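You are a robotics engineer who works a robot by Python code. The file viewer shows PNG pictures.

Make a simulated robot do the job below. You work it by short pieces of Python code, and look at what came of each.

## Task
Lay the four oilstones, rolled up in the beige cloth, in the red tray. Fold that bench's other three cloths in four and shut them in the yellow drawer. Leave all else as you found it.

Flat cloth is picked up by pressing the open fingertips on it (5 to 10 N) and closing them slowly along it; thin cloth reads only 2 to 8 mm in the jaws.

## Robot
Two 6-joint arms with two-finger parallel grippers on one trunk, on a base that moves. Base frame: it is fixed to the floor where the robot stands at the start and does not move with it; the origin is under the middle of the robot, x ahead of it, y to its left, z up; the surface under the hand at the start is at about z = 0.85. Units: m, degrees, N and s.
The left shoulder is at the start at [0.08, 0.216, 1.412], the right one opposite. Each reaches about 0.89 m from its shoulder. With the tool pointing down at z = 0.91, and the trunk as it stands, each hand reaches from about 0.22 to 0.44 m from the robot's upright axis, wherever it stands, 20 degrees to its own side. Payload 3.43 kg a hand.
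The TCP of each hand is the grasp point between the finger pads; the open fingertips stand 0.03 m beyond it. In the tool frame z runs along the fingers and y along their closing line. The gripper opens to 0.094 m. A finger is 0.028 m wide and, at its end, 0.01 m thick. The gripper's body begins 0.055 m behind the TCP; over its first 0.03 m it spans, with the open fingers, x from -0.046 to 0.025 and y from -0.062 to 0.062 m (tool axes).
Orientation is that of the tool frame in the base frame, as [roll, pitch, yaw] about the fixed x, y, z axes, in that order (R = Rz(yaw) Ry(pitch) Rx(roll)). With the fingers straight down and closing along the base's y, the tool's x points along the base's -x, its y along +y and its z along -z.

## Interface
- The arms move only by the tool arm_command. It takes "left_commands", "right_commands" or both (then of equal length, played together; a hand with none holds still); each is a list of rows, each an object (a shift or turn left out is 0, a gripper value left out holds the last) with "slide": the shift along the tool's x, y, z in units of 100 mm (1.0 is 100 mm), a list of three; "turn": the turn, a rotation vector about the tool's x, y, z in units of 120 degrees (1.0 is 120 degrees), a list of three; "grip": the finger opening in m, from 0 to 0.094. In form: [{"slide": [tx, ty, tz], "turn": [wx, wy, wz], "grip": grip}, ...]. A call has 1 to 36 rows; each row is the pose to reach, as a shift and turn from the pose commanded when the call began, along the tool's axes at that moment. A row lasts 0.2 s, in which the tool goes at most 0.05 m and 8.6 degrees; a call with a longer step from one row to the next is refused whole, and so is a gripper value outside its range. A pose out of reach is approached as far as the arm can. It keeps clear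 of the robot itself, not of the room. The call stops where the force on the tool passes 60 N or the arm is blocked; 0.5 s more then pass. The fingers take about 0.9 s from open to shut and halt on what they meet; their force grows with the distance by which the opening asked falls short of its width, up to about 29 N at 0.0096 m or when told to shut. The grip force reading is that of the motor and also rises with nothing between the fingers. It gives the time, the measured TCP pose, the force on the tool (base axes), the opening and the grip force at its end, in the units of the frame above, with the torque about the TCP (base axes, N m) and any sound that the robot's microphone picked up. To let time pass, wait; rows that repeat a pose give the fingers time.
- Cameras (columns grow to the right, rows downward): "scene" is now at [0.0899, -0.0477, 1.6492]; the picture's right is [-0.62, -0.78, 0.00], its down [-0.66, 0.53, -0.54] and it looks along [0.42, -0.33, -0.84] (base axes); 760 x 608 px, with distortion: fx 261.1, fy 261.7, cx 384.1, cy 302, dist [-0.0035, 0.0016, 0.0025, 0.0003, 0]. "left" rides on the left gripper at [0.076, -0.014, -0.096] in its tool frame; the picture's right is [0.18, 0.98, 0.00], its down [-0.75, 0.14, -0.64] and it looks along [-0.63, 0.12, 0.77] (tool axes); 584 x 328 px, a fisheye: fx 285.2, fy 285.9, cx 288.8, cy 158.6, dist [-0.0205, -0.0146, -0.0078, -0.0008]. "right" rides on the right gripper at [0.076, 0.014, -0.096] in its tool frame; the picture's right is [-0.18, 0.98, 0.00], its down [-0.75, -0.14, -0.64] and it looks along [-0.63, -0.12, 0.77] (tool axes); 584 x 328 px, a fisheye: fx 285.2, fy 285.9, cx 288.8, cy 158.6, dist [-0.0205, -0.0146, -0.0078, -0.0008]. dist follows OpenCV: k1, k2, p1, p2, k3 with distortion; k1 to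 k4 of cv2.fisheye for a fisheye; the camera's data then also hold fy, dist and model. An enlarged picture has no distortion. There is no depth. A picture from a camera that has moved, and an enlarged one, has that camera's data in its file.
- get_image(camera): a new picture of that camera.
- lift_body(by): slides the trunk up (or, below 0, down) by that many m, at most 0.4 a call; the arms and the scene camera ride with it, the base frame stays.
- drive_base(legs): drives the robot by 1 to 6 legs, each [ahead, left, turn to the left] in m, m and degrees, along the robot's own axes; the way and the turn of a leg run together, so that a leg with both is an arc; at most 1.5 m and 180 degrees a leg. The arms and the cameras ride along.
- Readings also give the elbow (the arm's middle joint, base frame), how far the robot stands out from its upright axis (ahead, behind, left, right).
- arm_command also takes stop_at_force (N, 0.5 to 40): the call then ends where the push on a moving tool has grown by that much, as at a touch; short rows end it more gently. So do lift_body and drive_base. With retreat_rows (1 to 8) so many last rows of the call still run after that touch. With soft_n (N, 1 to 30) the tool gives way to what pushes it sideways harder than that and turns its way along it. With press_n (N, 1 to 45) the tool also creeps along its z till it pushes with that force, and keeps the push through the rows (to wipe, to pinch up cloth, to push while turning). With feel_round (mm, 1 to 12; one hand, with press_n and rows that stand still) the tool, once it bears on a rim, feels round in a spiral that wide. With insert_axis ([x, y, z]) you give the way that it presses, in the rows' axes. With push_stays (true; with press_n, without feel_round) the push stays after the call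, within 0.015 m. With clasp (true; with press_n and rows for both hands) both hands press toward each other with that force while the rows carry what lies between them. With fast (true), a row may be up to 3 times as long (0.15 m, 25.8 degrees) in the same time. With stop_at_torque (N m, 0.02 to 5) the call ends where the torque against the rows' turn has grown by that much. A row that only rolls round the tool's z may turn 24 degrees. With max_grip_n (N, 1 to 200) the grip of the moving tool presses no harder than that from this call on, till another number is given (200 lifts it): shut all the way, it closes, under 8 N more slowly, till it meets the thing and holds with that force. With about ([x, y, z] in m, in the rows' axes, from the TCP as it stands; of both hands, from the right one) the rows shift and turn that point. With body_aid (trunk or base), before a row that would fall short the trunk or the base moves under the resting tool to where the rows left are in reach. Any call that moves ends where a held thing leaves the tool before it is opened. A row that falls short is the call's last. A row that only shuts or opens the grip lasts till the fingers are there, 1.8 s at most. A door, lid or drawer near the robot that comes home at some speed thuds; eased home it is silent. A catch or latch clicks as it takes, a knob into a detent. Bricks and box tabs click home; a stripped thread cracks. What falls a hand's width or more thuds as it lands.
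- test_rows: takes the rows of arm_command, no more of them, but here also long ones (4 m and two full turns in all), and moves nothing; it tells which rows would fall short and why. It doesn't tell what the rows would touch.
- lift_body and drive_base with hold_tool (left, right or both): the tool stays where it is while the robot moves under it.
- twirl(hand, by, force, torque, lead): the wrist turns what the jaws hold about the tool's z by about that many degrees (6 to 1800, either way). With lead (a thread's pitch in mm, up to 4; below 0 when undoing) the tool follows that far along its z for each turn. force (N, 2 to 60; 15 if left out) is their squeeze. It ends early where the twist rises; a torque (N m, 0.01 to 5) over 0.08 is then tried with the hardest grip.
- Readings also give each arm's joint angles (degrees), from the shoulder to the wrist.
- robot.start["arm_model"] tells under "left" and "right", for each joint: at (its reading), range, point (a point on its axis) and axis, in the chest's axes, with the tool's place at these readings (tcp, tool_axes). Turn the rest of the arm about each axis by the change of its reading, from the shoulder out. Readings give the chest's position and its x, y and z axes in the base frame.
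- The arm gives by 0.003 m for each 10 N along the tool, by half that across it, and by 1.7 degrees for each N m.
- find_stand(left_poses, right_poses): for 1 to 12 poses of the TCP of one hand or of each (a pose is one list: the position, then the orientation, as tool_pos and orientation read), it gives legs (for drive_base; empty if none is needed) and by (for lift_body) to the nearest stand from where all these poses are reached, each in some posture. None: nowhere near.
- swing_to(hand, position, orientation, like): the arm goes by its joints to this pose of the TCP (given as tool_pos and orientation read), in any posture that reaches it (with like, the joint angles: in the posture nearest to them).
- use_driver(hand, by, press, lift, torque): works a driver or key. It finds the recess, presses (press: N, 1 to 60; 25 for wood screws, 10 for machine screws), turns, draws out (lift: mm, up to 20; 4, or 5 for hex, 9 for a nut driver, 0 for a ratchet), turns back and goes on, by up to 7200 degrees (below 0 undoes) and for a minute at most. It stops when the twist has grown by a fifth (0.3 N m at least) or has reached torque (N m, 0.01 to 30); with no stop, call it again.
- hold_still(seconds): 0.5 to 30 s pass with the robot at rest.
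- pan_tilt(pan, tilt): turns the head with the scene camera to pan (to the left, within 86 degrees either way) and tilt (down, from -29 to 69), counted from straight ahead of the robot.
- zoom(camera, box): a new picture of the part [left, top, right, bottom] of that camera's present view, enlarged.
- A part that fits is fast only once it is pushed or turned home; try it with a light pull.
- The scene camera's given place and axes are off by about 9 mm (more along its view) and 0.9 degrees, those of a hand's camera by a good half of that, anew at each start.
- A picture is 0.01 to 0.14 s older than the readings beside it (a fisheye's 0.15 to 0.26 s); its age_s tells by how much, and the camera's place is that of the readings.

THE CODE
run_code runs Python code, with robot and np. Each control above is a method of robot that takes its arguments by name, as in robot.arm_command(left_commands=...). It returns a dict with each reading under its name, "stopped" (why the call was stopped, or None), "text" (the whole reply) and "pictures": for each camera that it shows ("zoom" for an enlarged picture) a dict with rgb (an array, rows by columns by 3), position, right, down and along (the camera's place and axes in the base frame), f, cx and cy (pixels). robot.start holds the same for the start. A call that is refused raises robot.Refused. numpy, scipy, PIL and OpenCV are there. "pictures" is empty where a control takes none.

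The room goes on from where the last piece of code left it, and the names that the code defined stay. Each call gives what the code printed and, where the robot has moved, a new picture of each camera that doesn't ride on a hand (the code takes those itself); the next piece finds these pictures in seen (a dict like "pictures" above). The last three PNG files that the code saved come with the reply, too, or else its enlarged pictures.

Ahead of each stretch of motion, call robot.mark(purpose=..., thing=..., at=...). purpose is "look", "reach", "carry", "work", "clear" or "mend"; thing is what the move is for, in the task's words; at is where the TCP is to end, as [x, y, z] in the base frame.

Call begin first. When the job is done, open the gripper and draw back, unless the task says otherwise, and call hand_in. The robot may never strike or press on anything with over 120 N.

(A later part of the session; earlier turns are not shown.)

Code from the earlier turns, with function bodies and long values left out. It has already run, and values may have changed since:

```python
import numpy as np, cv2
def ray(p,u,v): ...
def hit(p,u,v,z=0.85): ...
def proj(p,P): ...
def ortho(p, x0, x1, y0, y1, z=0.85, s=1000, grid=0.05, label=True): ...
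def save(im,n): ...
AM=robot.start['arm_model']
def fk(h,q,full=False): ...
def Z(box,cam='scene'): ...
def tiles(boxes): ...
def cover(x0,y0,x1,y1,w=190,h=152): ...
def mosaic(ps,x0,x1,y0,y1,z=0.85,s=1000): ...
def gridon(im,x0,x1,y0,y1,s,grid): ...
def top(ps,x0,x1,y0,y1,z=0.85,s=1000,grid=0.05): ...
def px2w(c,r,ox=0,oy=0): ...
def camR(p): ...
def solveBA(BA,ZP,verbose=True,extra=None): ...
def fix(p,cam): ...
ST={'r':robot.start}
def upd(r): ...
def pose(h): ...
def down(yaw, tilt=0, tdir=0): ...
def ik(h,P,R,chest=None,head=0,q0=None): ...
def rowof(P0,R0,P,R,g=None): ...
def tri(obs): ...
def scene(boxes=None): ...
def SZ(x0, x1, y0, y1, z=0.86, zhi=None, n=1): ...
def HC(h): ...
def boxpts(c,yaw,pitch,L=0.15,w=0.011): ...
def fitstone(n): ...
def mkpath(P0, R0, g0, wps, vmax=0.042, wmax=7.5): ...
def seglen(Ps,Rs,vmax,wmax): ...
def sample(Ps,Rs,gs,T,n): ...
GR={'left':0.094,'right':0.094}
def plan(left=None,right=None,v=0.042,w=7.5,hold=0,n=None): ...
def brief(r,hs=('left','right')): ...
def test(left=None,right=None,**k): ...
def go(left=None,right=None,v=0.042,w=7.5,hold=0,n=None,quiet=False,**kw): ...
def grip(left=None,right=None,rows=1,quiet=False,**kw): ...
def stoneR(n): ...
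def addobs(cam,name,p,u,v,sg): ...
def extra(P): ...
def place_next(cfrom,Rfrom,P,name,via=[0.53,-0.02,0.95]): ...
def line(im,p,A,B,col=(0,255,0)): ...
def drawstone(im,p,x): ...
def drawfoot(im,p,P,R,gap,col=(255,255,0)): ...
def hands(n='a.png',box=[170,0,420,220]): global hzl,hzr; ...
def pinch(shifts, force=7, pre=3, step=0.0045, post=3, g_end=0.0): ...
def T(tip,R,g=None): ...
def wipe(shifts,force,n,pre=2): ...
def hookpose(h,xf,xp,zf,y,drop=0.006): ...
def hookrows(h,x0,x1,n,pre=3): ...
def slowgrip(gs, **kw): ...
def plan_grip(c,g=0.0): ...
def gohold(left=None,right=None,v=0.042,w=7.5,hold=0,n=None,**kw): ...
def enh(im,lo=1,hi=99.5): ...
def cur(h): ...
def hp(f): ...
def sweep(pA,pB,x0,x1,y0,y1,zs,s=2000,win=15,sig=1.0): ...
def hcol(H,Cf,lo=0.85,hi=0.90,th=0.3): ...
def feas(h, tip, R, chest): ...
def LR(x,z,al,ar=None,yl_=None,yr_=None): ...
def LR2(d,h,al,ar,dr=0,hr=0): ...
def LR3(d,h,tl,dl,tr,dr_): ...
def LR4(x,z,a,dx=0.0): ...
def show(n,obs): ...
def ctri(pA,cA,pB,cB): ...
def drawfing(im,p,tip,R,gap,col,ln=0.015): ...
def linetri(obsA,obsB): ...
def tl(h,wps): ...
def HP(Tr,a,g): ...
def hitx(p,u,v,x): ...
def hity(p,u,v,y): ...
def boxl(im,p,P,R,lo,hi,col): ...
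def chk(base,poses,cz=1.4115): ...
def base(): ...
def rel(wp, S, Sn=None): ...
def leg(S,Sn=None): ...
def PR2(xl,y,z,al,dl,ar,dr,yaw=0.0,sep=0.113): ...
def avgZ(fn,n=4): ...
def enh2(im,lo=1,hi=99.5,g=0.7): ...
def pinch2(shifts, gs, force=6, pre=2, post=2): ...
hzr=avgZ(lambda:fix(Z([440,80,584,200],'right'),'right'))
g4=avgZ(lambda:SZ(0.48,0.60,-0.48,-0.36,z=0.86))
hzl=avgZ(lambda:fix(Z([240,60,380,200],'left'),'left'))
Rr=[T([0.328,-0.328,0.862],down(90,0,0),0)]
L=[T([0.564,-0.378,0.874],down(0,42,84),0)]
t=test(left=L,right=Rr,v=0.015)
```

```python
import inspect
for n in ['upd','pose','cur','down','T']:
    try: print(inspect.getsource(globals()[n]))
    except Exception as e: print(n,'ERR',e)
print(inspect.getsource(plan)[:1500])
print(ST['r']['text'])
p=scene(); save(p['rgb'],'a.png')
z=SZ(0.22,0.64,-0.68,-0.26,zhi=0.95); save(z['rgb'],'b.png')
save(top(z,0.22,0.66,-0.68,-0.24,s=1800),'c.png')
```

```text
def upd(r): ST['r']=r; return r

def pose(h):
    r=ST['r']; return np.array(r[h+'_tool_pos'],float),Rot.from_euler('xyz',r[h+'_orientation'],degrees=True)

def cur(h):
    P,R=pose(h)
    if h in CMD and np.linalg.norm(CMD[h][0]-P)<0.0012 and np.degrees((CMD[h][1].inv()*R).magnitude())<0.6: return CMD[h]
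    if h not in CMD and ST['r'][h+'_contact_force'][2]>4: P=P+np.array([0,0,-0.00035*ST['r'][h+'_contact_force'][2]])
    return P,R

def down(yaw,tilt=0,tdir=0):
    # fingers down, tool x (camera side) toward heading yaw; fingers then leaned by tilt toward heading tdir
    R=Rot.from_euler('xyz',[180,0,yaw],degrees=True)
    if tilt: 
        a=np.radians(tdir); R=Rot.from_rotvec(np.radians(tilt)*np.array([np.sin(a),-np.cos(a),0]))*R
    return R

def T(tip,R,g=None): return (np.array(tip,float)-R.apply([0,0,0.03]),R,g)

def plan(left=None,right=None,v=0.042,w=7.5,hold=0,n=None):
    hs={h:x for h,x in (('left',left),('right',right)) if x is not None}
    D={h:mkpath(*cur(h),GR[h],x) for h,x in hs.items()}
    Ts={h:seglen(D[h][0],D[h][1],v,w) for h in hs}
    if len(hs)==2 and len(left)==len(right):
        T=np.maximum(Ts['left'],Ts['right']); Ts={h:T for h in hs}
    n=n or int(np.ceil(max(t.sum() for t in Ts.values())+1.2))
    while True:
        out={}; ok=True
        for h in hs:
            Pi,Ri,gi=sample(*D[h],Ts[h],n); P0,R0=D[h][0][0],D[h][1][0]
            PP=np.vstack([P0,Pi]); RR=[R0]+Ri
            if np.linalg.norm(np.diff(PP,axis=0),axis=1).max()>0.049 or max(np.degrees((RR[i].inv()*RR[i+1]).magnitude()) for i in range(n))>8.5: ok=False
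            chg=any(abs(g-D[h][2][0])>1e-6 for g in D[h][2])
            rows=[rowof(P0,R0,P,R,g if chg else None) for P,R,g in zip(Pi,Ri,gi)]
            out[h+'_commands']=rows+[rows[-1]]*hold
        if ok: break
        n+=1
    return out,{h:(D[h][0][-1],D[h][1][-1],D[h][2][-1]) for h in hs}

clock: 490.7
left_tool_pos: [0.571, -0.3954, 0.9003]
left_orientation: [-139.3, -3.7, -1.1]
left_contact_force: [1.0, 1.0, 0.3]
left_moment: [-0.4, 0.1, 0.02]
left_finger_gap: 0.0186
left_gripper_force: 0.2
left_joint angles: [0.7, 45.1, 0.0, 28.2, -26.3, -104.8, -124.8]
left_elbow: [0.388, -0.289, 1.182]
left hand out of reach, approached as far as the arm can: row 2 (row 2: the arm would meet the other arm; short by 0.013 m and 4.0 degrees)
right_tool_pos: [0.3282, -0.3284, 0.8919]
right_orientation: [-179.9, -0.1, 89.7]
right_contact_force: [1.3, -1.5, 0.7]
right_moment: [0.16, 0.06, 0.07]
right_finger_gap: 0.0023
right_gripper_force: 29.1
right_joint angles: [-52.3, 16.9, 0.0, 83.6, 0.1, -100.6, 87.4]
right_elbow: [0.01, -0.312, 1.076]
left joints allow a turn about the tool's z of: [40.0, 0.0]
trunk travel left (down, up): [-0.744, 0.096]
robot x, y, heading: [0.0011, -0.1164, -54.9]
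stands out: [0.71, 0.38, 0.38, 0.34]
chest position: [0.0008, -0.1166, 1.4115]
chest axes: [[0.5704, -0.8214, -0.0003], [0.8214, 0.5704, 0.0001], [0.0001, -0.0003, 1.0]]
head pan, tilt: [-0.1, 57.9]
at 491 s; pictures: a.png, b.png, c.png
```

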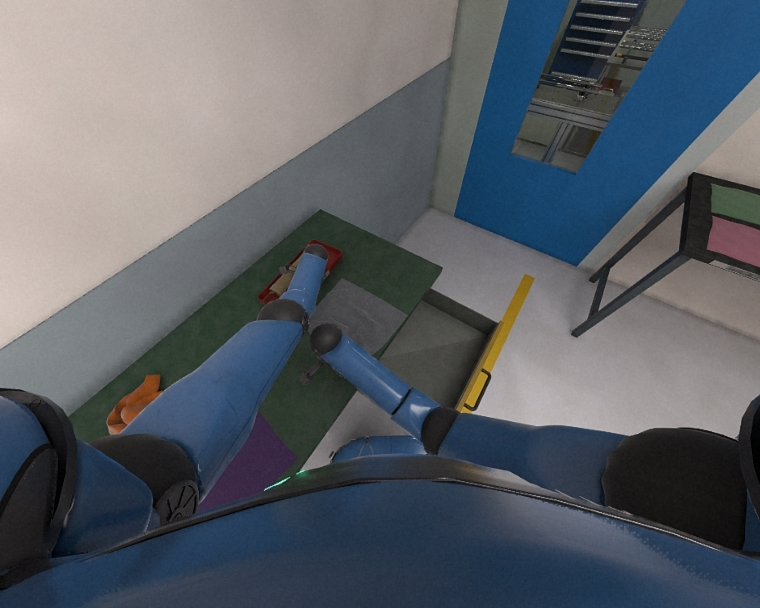

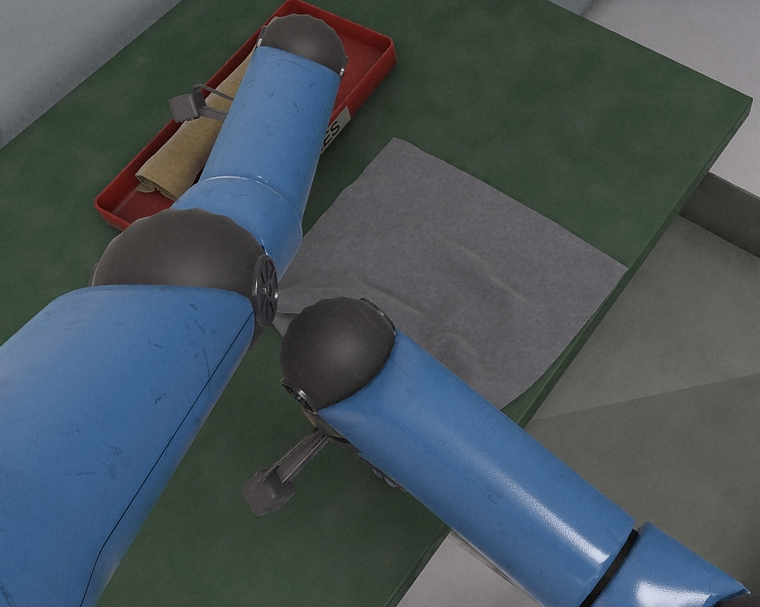

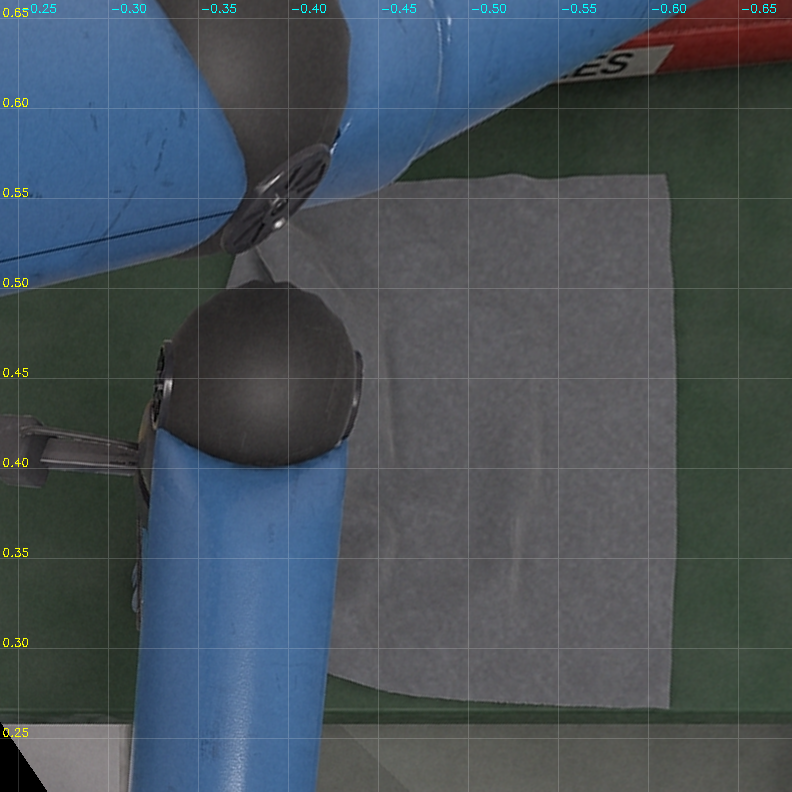

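```python
hl=HC('left'); hr=HC('right')
save(cv2.resize(hl['rgb'],None,fx=2,fy=2,interpolation=cv2.INTER_CUBIC),'a.png')
save(cv2.resize(hr['rgb'],None,fx=2,fy=2,interpolation=cv2.INTER_CUBIC),'b.png')
save(np.hstack([top(hr,0.24,0.62,-0.64,-0.26,s=1600),top(hl,0.24,0.62,-0.64,-0.26,s=1600)]),'c.png')
```

```text
at 491 s; pictures: a.png, b.png, c.png
```

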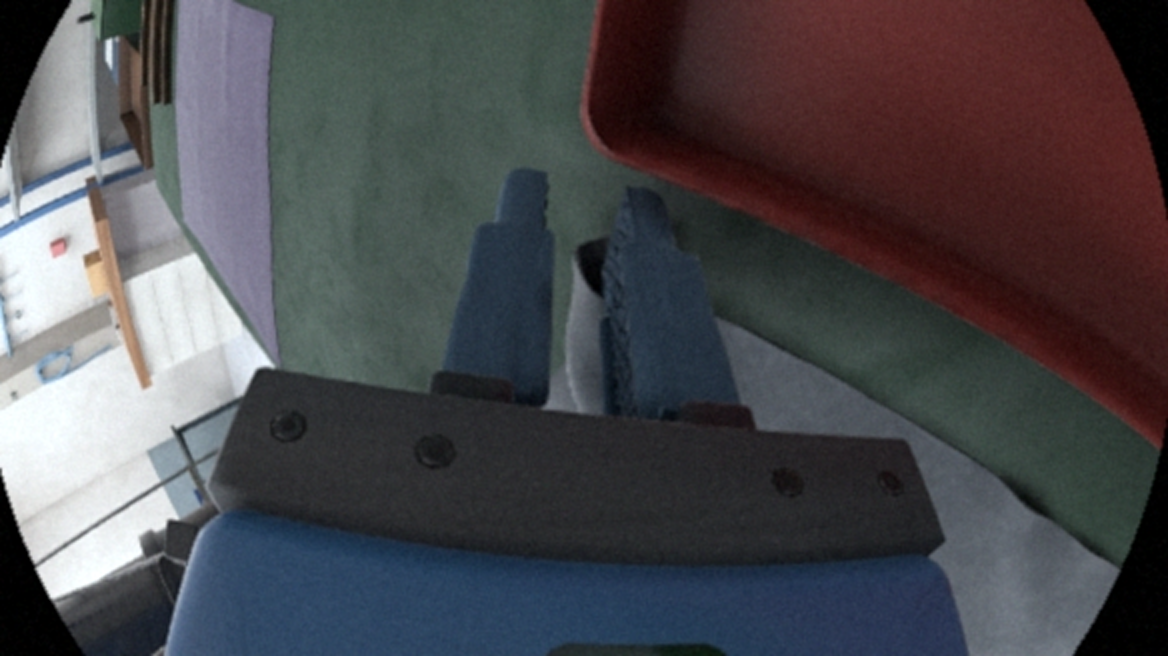

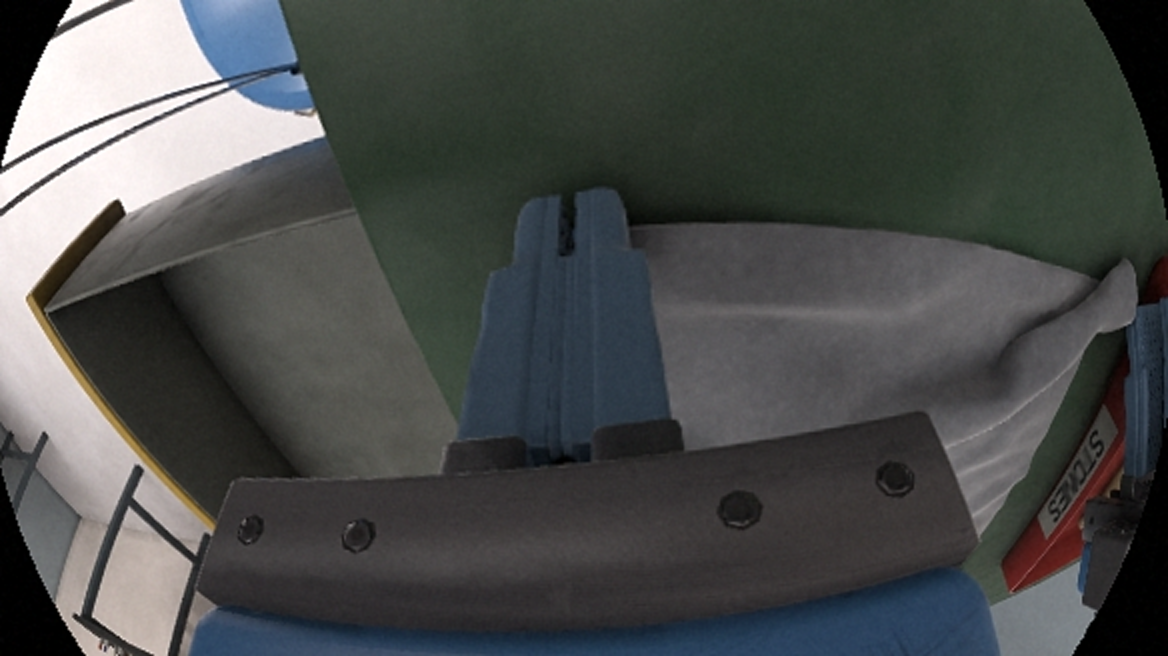

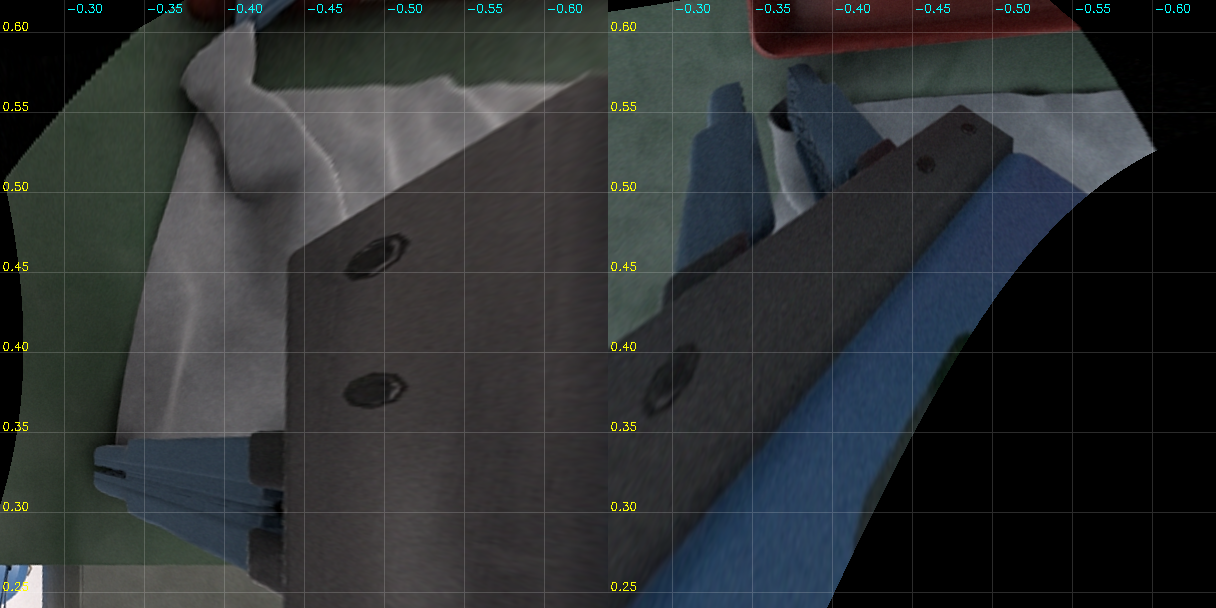

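```python
print(AM['left']['range'],AM['right']['range'])
PL,RL=cur('left'); PR,RR=cur('right'); tipR=PR+RR.apply([0,0,0.03]); tipL=PL+RL.apply([0,0,0.03]); print(tipL,tipR)
b=base()
chk(b,[('left',T((0.55,-0.36,0.94),down(y),0.03)) for y in (0,30,60,90)])
chk(b,[('right',T(tipR,down(90,a,d),0)) for a,d in ((15,60),(20,60),(20,45),(20,90))])
Rw=[T(tipR,down(90,18,55),0)]
t=test(right=Rw)
```

```text
[[-107.0, 107.0], [-66.0, 124.0], [0.0, 0.0], [2.0, 147.0], [-164.0, 164.0], [-115.0, 115.0], [-172.0, 172.0]] [[-107.0, 107.0], [-66.0, 124.0], [0.0, 0.0], [2.0, 147.0], [-164.0, 164.0], [-115.0, 115.0], [-172.0, 172.0]]
[ 0.5728 -0.3759  0.8776] [ 0.328 -0.328  0.862]
left [ 0.55 -0.36  0.97] [  12.   17.    0.   98.   -0. -115. -137.] 0.0 [ 0.327 -0.153  1.076]
left [ 0.55 -0.36  0.97] [  12.   17.    0.   98.   -0. -115. -107.] 0.0 [ 0.327 -0.154  1.076]
left [ 0.55 -0.36  0.97] [  12.   17.    0.   98.   -0. -115.  -77.] 0.0 [ 0.327 -0.154  1.076]
left [ 0.55 -0.36  0.97] [  12.   17.    0.   98.   -0. -115.  -47.] 0.0 [ 0.327 -0.154  1.076]
right [ 0.324 -0.335  0.891] [-45.  12.   0.  88.  14. -95.  82.] 0.0 [-0.017 -0.325  1.066]
right [ 0.323 -0.337  0.89 ] [-42.  11.   0.  89.  19. -94.  80.] 0.0 [-0.024 -0.329  1.064]
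right [ 0.321 -0.335  0.89 ] [-44.   8.   0.  93.  17. -90.  80.] 0.0 [-0.042 -0.323  1.059]
right [ 0.328 -0.338  0.89 ] [ -42.   18.    0.   79.   20. -101.   81.] 0.0 [ 0.016 -0.338  1.079]
4 rows: every row is in reach
at 491 s; pictures: scene
```

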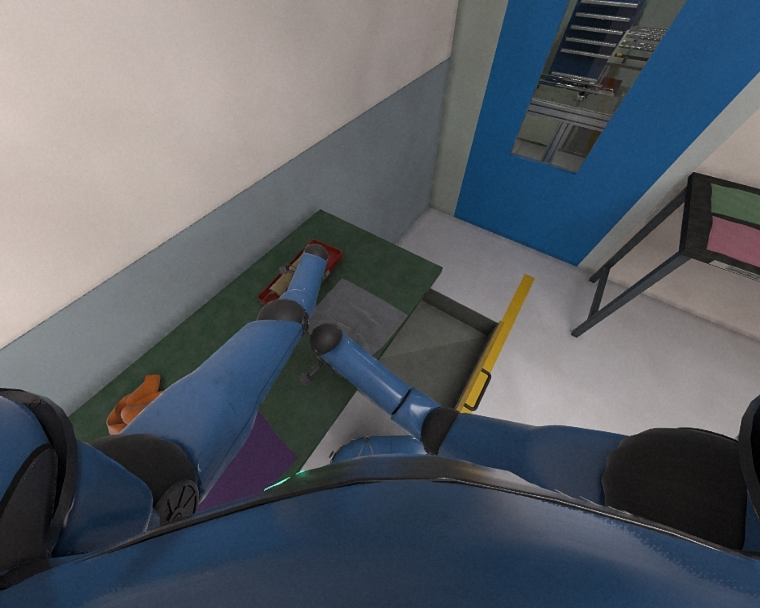

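```python
chk(b,[('right',T((0.275,-0.465,z),down(180),0.03)) for z in (0.855,0.93)])
Rw=[T((0.322,-0.328,0.862),down(90),0.012),T((0.318,-0.328,0.866),down(90),0.024),T((0.314,-0.335,0.905),down(95),0.03),T((0.29,-0.41,0.935),down(140),0.03),T((0.275,-0.465,0.93),down(180),0.03)]
Lw=[(PL,RL,0.0186),(PL,RL,0.0186),(PL,RL,0.022),T((0.572,-0.385,0.915),down(10,36,84),0.03),T((0.555,-0.365,0.95),down(60,8,70),0.03)]
t=test(left=Lw,right=Rw)
```

```text
right [ 0.275 -0.465  0.885] [ -33.   13.    0.   88.    0. -101.  -22.] 0.0 [-0.022 -0.348  1.066]
right [ 0.275 -0.465  0.96 ] [ -33.   15.    0.   99.    0. -114.  -22.] 0.0 [-0.009 -0.353  1.071]
17 rows: left hand would fall short: row 4, 10, 11, 12, 13, 14, 15, 16, 17 (row 4: the arm would meet the other arm; short by 0.007 m and 3.0 degrees; the last pose is in reach with the trunk moved by 0.05 m; with body_aid the robot looks for a place from which the rows are in reach)
right hand would fall short: row 2, 3, 4 (row 2: the arm would meet the other arm; short by 0.034 m and 4.0 degrees; another posture of the arm reaches the last pose; with body_aid the robot looks for a place from which the rows are in reach)
at 491 s; pictures: scene
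```

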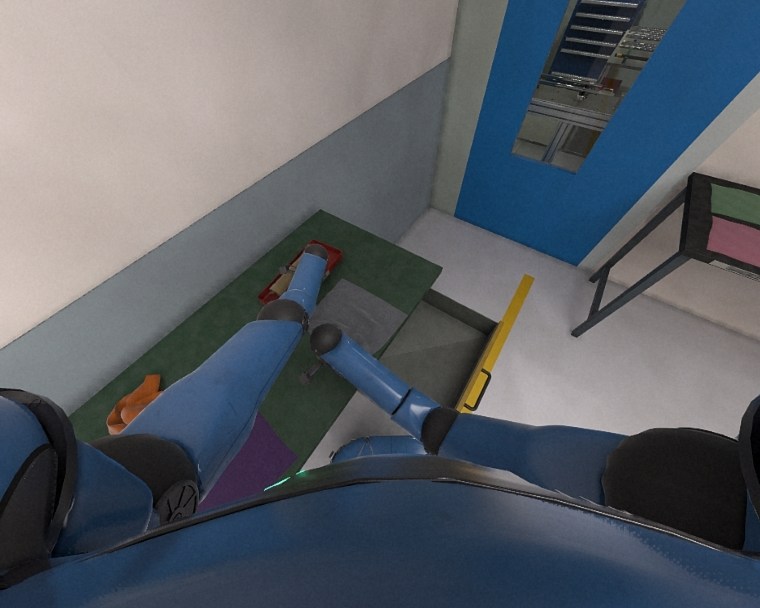

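```python
Rw=[T((0.325,-0.328,0.862),down(90,7,50),0.008),T((0.320,-0.328,0.864),down(90,14,50),0.024),T((0.314,-0.337,0.905),down(95,19,50),0.03),T((0.29,-0.41,0.932),down(140,9,50),0.03),T((0.275,-0.465,0.93),down(180),0.03)]
t=test(right=Rw)
c,_=plan(right=Rw); print([round(r.get('grip',-1),3) for r in c['right_commands']])
```

```text
16 rows: every row is in reach
[0.003, 0.013, 0.026, 0.03, 0.03, 0.03, 0.03, 0.03, 0.03, 0.03, 0.03, 0.03, 0.03, 0.03, 0.03, 0.03]
at 491 s; pictures: scene
```

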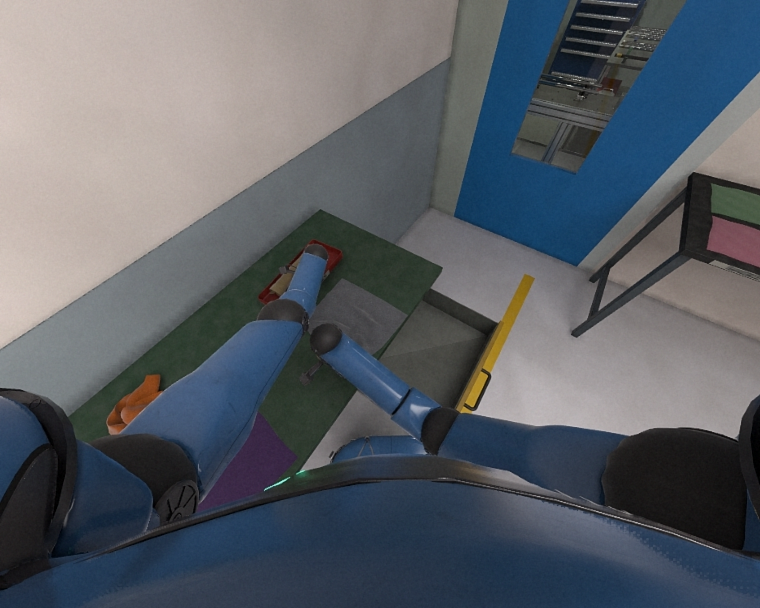

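```python
robot.mark(purpose='clear',thing='grey cloth',at=[0.275,-0.465,0.96])
r=go(right=[T((0.323,-0.328,0.861),down(90,4,50),0.026),T((0.319,-0.328,0.861),down(90,9,50),0.028)],n=4)
r=go(right=[T((0.314,-0.337,0.905),down(95,18,50),0.03),T((0.29,-0.41,0.932),down(140,9,50),0.03),T((0.275,-0.465,0.93),down(180),0.03)])
Lw=[T((0.572,-0.388,0.915),down(10,36,84),0.03),T((0.555,-0.365,0.95),down(60,8,70),0.03)]
t=test(left=Lw)
```

```text
t=491.8 stopped=None
 right [ 0.3162 -0.3309  0.8903] [174.3  -6.9  90.1] F=[1.6 0.1 0.3] gap=0.0277 gf=0.0
 right joints allow a turn about the tool's z of: [80.0, -250.0]
t=495.3 stopped=None
 right [ 0.2747 -0.465   0.9593] [179.6   0.1 179.6] F=[ 1.   1.  -0.7] gap=0.0308 gf=0.0
 right joints allow a turn about the tool's z of: [190.0, -150.0]
11 rows: left hand would fall short: row 4, 5, 6, 7, 8, 9, 10, 11 (row 4: joint 5 at its end (1 is at the shoulder); short by 0.011 m and 7.0 degrees; the last pose is in reach with the trunk moved by 0.05 m; with body_aid the robot looks for a place from which the rows are in reach)
at 495 s; pictures: scene
```

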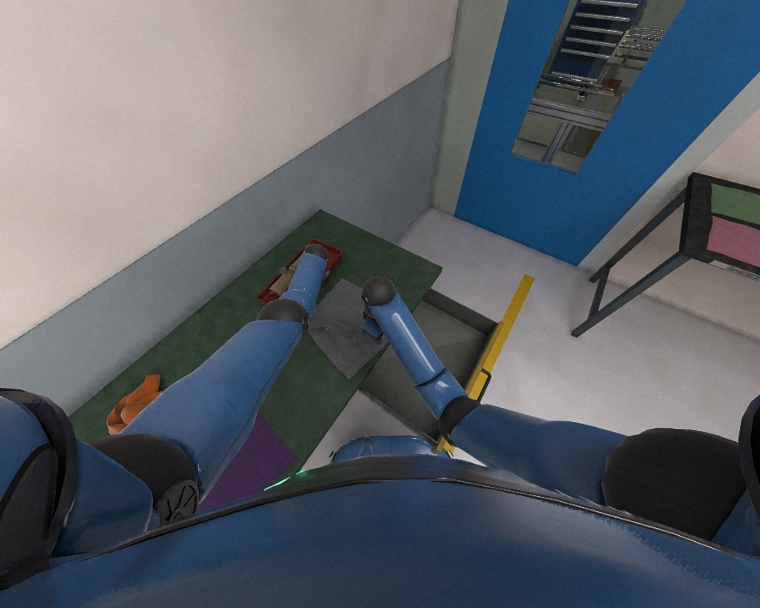

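```python
Lw=[T((0.570,-0.382,0.902),down(5,34,84),0.03),T((0.562,-0.37,0.918),down(30,15,84),0.03),T((0.555,-0.36,0.925),down(55,0,70),0.03)]
t=test(left=Lw)
if 'short' not in t['text']:
    robot.mark(purpose='clear',thing='grey cloth',at=[0.555,-0.36,0.955])
    r=go(left=Lw)
hl=HC('left'); hr=HC('right')
save(np.vstack([cv2.resize(hl['rgb'],None,fx=2,fy=2,interpolation=cv2.INTER_CUBIC),cv2.resize(hr['rgb'],None,fx=2,fy=2,interpolation=cv2.INTER_CUBIC)]),'a.png')
z=SZ(0.22,0.64,-0.68,-0.26,zhi=0.95); save(z['rgb'],'b.png')
save(top(z,0.22,0.66,-0.68,-0.24,s=1800),'c.png')
```

```text
11 rows: every row is in reach
t=497.7 stopped=None
 left [ 0.5547 -0.3594  0.9554] [179.8   0.1  55.1] F=[ 3.   2.2 -0.4] gap=0.0186 gf=0.0
 left joints allow a turn about the tool's z of: [90.0, -250.0]
at 498 s; pictures: scene, a.png, b.png, c.png
```

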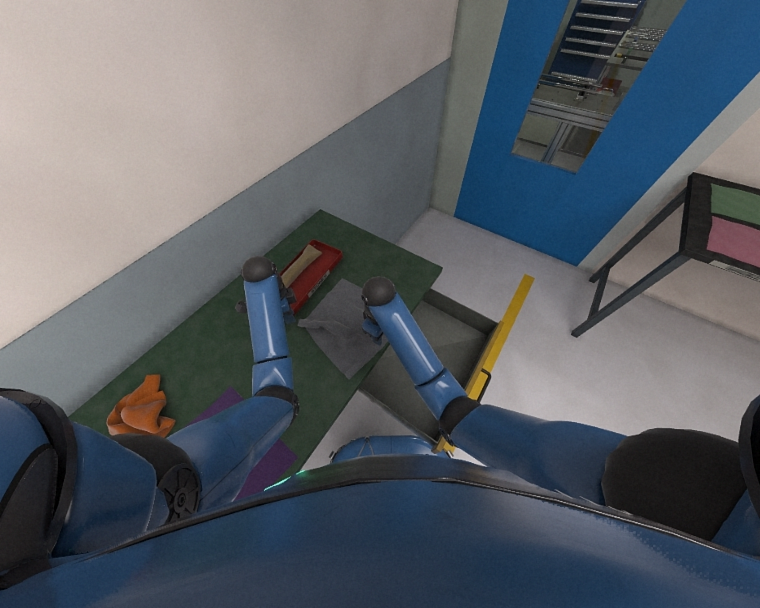

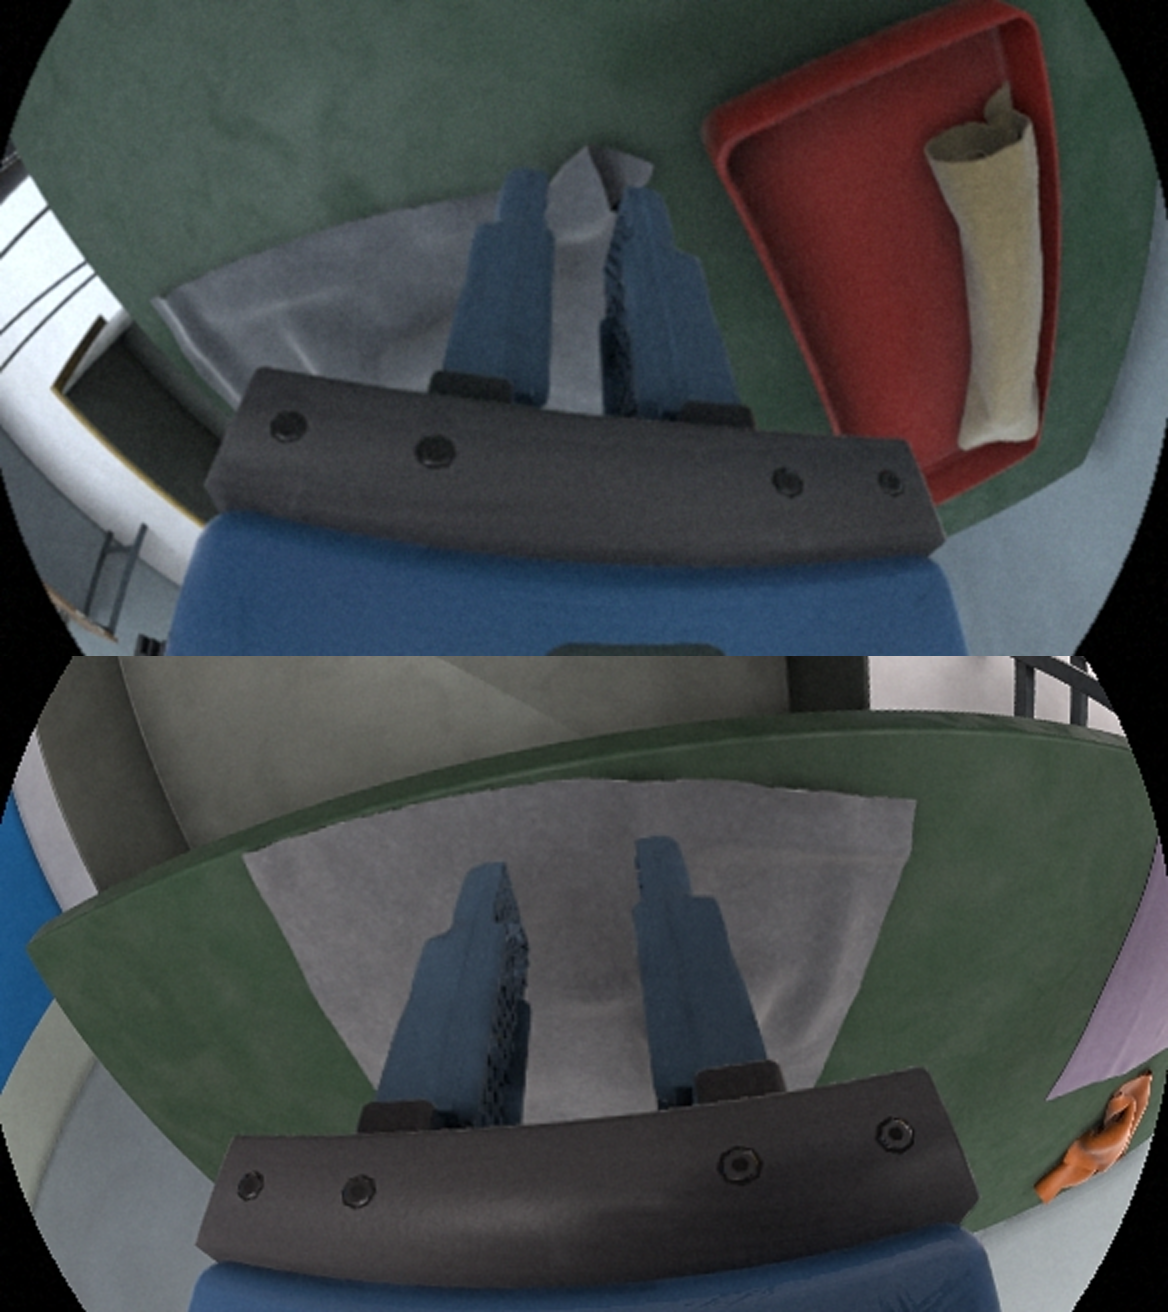

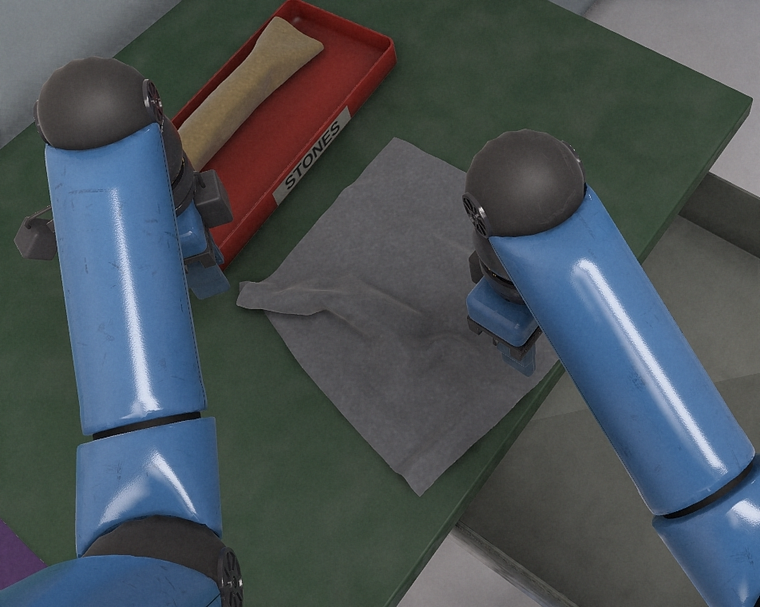

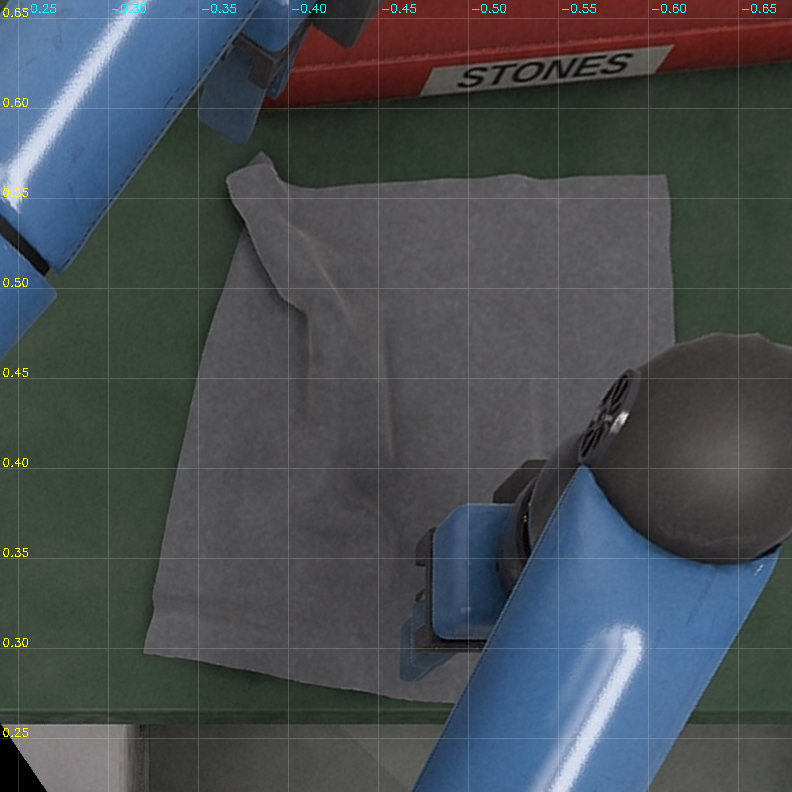

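```python
GR['left']=0.0186
zs=avgZ(lambda: SZ(0.47,0.60,-0.44,-0.33,zhi=0.89),4); save(enh(zs['rgb']),'a.png')
zl=avgZ(lambda: fix(Z([230,50,370,150],'left'),'left'),4); save(enh(zl['rgb']),'b.png')
print(zs['rgb'].shape,zl['rgb'].shape)
```

```text
(607, 760, 3) (584, 584, 3)
at 498 s; pictures: a.png, b.png
```

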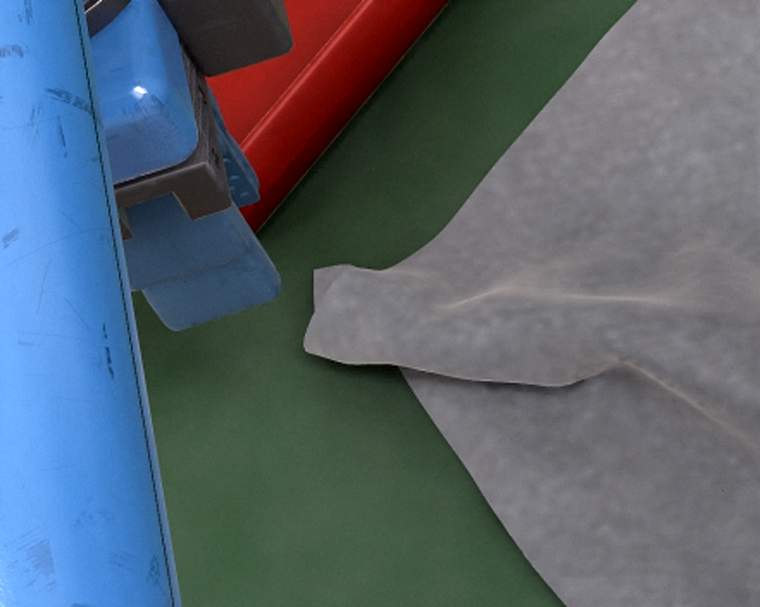

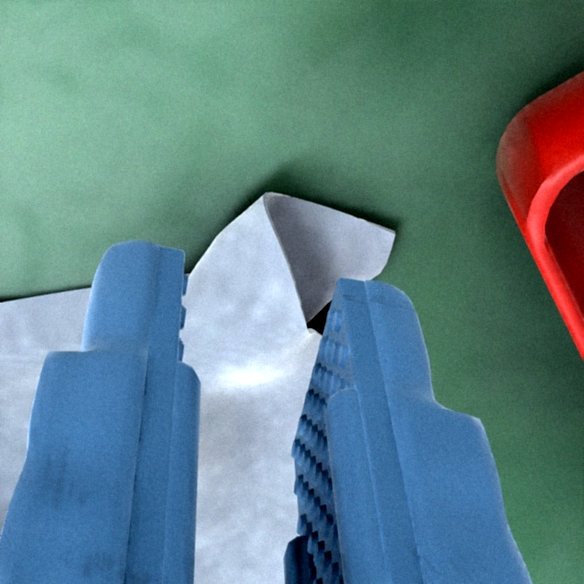

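```python
zg=avgZ(lambda: SZ(0.25,0.60,-0.65,-0.29),3); zg8=dict(zg); zg8['rgb']=zg['rgb'].astype(np.uint8)
save(top(zg8,0.24,0.62,-0.66,-0.28,z=0.852,s=2500),'a.png')
save(np.hstack([top(hr,0.24,0.62,-0.66,-0.28,z=0.852,s=1800),top(hl,0.24,0.62,-0.66,-0.28,z=0.852,s=1800)]),'b.png')
b=base()
chk(b,[('right',T((0.415,-0.607,0.853),down(270,a,-90),0.03)) for a in (0,5,10,15)])
chk(b,[('right',T((0.415,-0.607,0.89),down(270,a,-90),0.03)) for a in (10,15,20)])
chk(b,[('left',T((0.443,-0.35,z),down(78),0.03)) for z in (0.853,0.9)])
chk(b,[('right',T((0.49,-0.57,1.0),down(270,a,0),0.03)) for a in (20,25,30)]+[('left',T((0.49,-0.29,1.0),down(90,a,0),0.03)) for a in (20,25,30)])
chk(b,[('right',T((0.345,-0.55,0.858),down(270,a,0),0.03)) for a in (30,45)]+[('left',T((0.345,-0.27,0.858),down(90,a,0),0.03)) for a in (30,45)])
```

```text
right [ 0.415 -0.607  0.883] [ -26.   56.    0.   12.    0.  -64. -119.] 0.085 [ 0.152 -0.461  1.24 ]
right [ 0.415 -0.604  0.883] [ -28.   56.    0.   12.   -5.  -64. -115.] 0.046 [ 0.156 -0.453  1.239]
right [ 0.415 -0.602  0.883] [ -29.   56.    0.   12.  -10.  -63. -112.] 0.012 [ 0.159 -0.444  1.238]
right [ 0.415 -0.599  0.882] [ -31.   50.    0.   23.  -15.  -67. -109.] 0.0 [ 0.147 -0.428  1.208]
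right [ 0.415 -0.602  0.92 ] [ -29.   47.    0.   36.   -9.  -79. -114.] 0.0 [ 0.134 -0.432  1.194]
right [ 0.415 -0.599  0.919] [ -31.   45.    0.   40.  -14.  -79. -112.] 0.0 [ 0.128 -0.42   1.181]
right [ 0.415 -0.597  0.918] [ -33.   43.    0.   43.  -19.  -79. -110.] 0.0 [ 0.124 -0.409  1.171]
left [ 0.443 -0.35   0.883] [   2.    2.    0.  102.   -0. -103.  -49.] 0.0 [ 0.252 -0.096  1.051]
left [ 0.443 -0.35   0.93 ] [   2.    3.    0.  109.   -0. -112.  -49.] 0.0 [ 0.258 -0.103  1.052]
right [ 0.48  -0.57   1.028] [ -29.   45.    0.   58.    9.  -86. -115.] 0.0 [ 0.125 -0.43   1.182]
right [ 0.477 -0.57   1.027] [ -28.   41.    0.   64.   11.  -83. -116.] 0.0 [ 0.109 -0.427  1.164]
right [ 0.475 -0.57   1.026] [ -27.   38.    0.   69.   14.  -80. -117.] 0.0 [ 0.094 -0.423  1.149]
left [ 0.48  -0.29   1.028] [   4.   -2.    0.  131.  -17. -115.  -48.] 0.006 [ 0.24  -0.079  1.048]
left [ 0.477 -0.29   1.027] [   1.   -4.    0.  132.  -22. -111.  -47.] 0.0 [ 0.231 -0.068  1.048]
left [ 0.475 -0.29   1.026] [  -2.   -6.    0.  132.  -26. -107.  -45.] 0.0 [ 0.222 -0.055  1.047]
right [ 0.33  -0.55   0.884] [ -20.   12.    0.   84.   17.  -71. -126.] 0.0 [-0.036 -0.369  1.065]
right [ 0.324 -0.55   0.879] [ -16.    6.    0.   85.   31.  -57. -138.] 0.0 [-0.07  -0.352  1.055]
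left [ 0.33  -0.27   0.884] [-34. -23.   0. 119. -30. -95.  -4.] 0.0 [0.221 0.05  1.063]
left [ 0.324 -0.27   0.879] [-47. -22.   0. 112. -44. -98.   9.] 0.0 [0.244 0.041 1.061]
at 498 s; pictures: a.png, b.png
```

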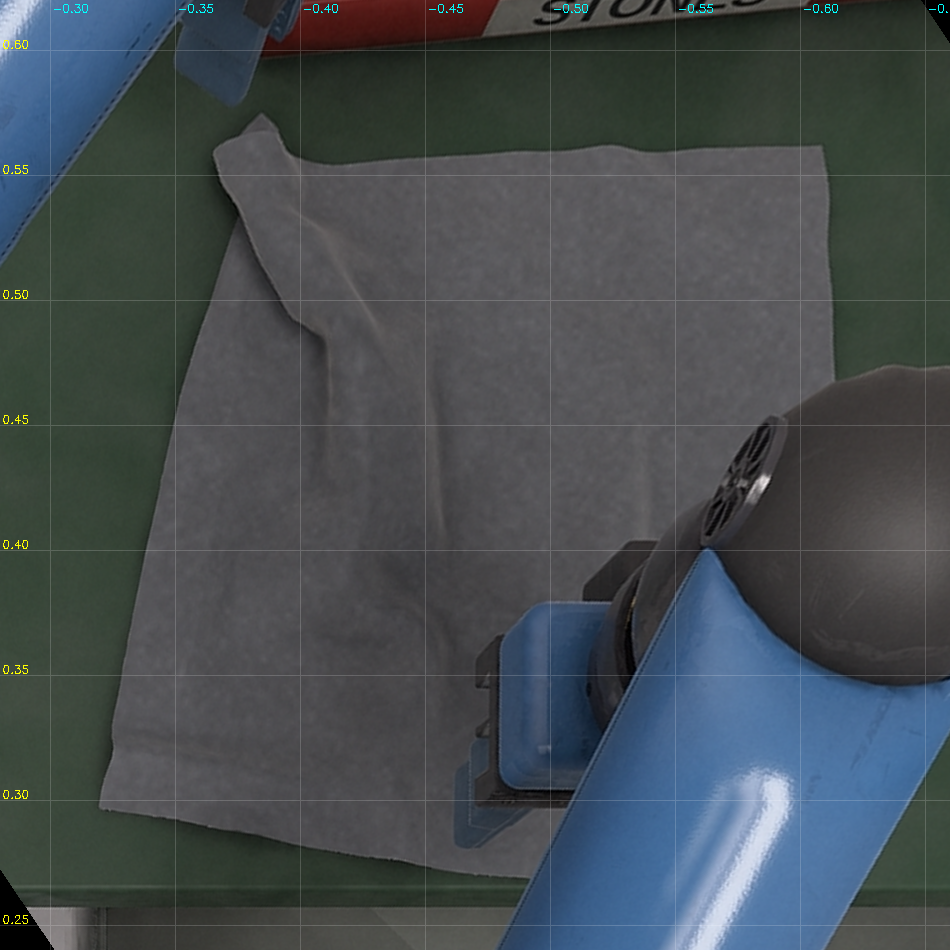

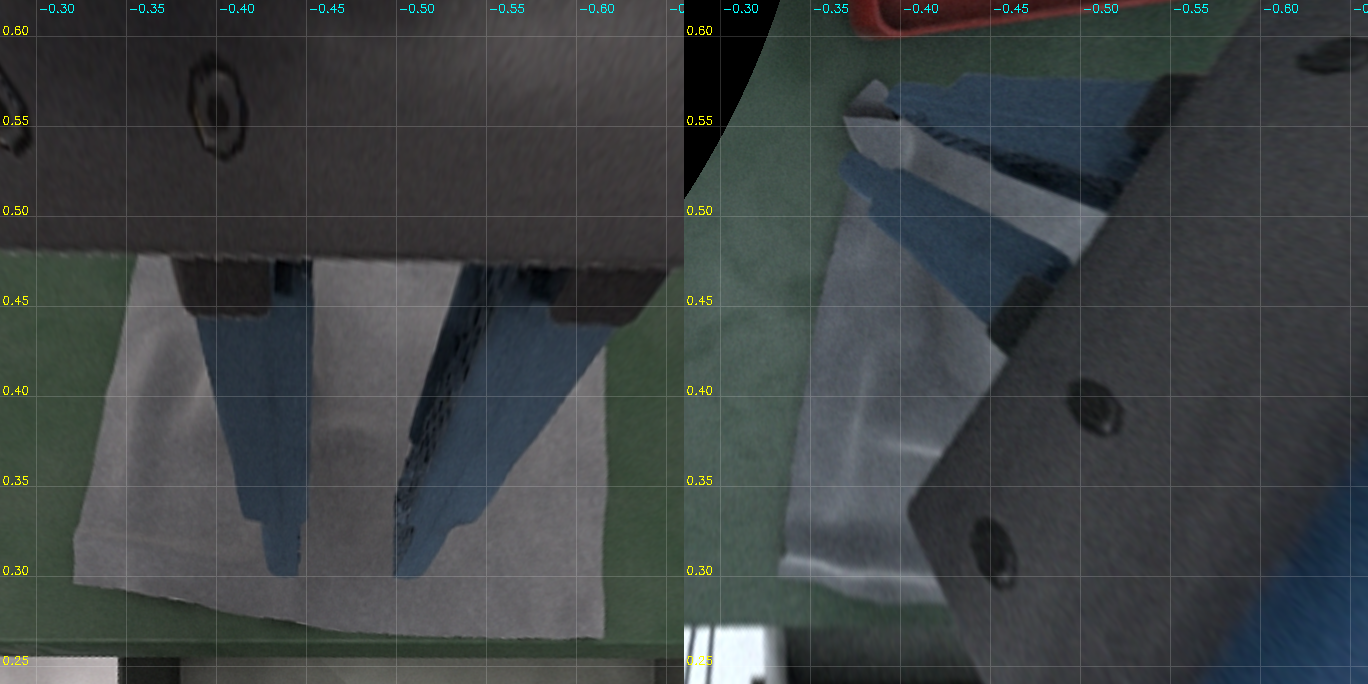

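```python
Rw=[T((0.36,-0.55,0.915),down(232,8,-90),0.03),T((0.411,-0.605,0.884),down(267,15,-90),0.03),T((0.4155,-0.610,0.859),down(270,15,-90),0.03)]
Lw=[T((0.49,-0.354,0.912),down(68),0.03),T((0.445,-0.352,0.882),down(78),0.03),T((0.4405,-0.352,0.8555),down(79),0.03)]
t=test(left=Lw,right=Rw)
if 'short' not in t['text']:
    robot.mark(purpose='reach',thing='grey cloth, midpoints of two opposite edges',at=[0.4155,-0.602,0.888])
    r=go(left=Lw,right=Rw)
    hands('a.png')
    z=SZ(0.22,0.64,-0.68,-0.26,zhi=0.95); save(top(z,0.22,0.66,-0.68,-0.24,s=1800),'c.png')
```

```text
14 rows: every row is in reach
t=501.0 stopped=None
 left [ 0.4401 -0.351   0.8853] [179.9   0.3  78.9] F=[1.7 3.1 1.2] gap=0.0289 gf=0.1
 right [ 0.4149 -0.6022  0.8869] [179.8 -14.8 -90. ] F=[2.3 0.1 0.8] gap=0.0308 gf=0.1
 left joints allow a turn about the tool's z of: [120.0, -220.0]
 right joints allow a turn about the tool's z of: [280.0, -60.0]
at 501 s; pictures: scene, a.png, c.png
```

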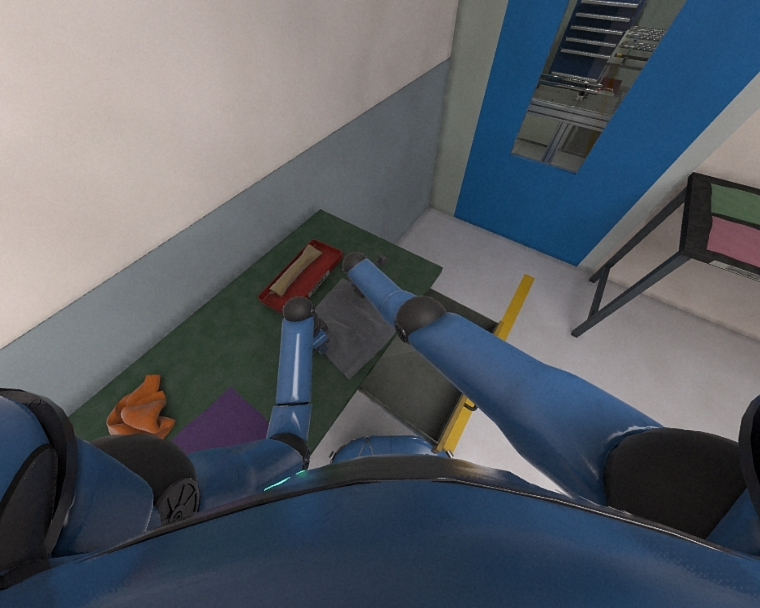

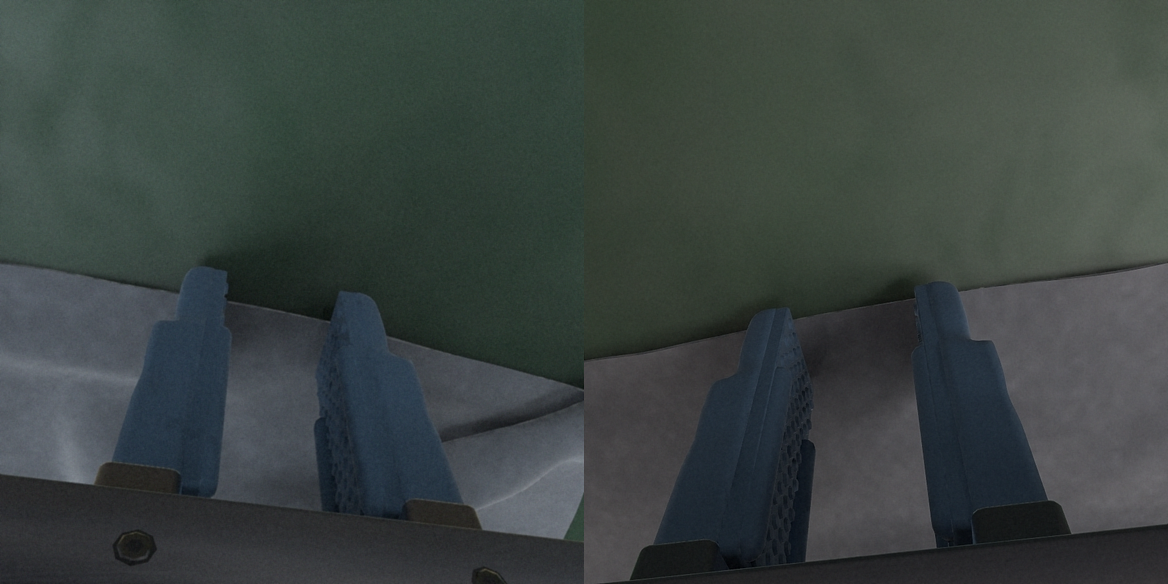

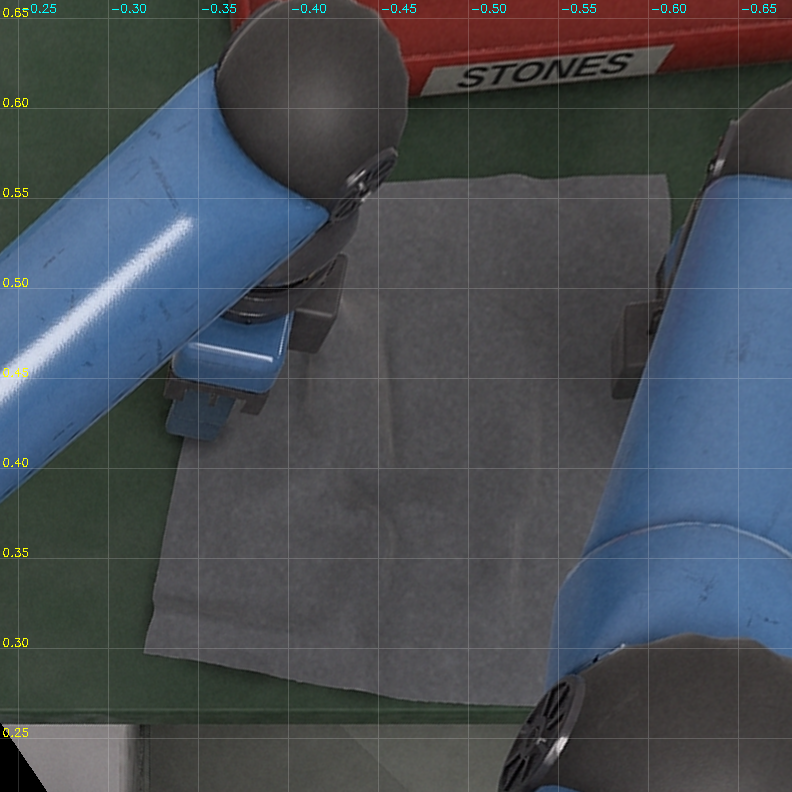

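```python
robot.mark(purpose='work',thing='grey cloth, pinch at the fold line',at=[0.4155,-0.600,0.884])
r=pinch({'left':(0,0.003,0),'right':(0,0.003,0)},force=6,pre=1,step=0.005,post=1)
hands('a.png')
```

```text
t=502.4 stopped=None
 left [ 0.44   -0.3511  0.8815] [179.6   0.   78.9] F=[2.2 3.2 6. ] gap=0.0198 gf=0.0
 right [ 0.4152 -0.6029  0.8838] [-179.8  -14.8  -90.2] F=[2.1 0.2 4.1] gap=0.0198 gf=0.5
 right hand out of reach, approached as far as the arm can: row 3 (row 3: the arm is stretched; short by 0.0 m and 0.0 degrees)
 left joints allow a turn about the tool's z of: [120.0, -220.0]
 right joints allow a turn about the tool's z of: [10.0, 0.0]
at 502 s; pictures: scene, a.png
```

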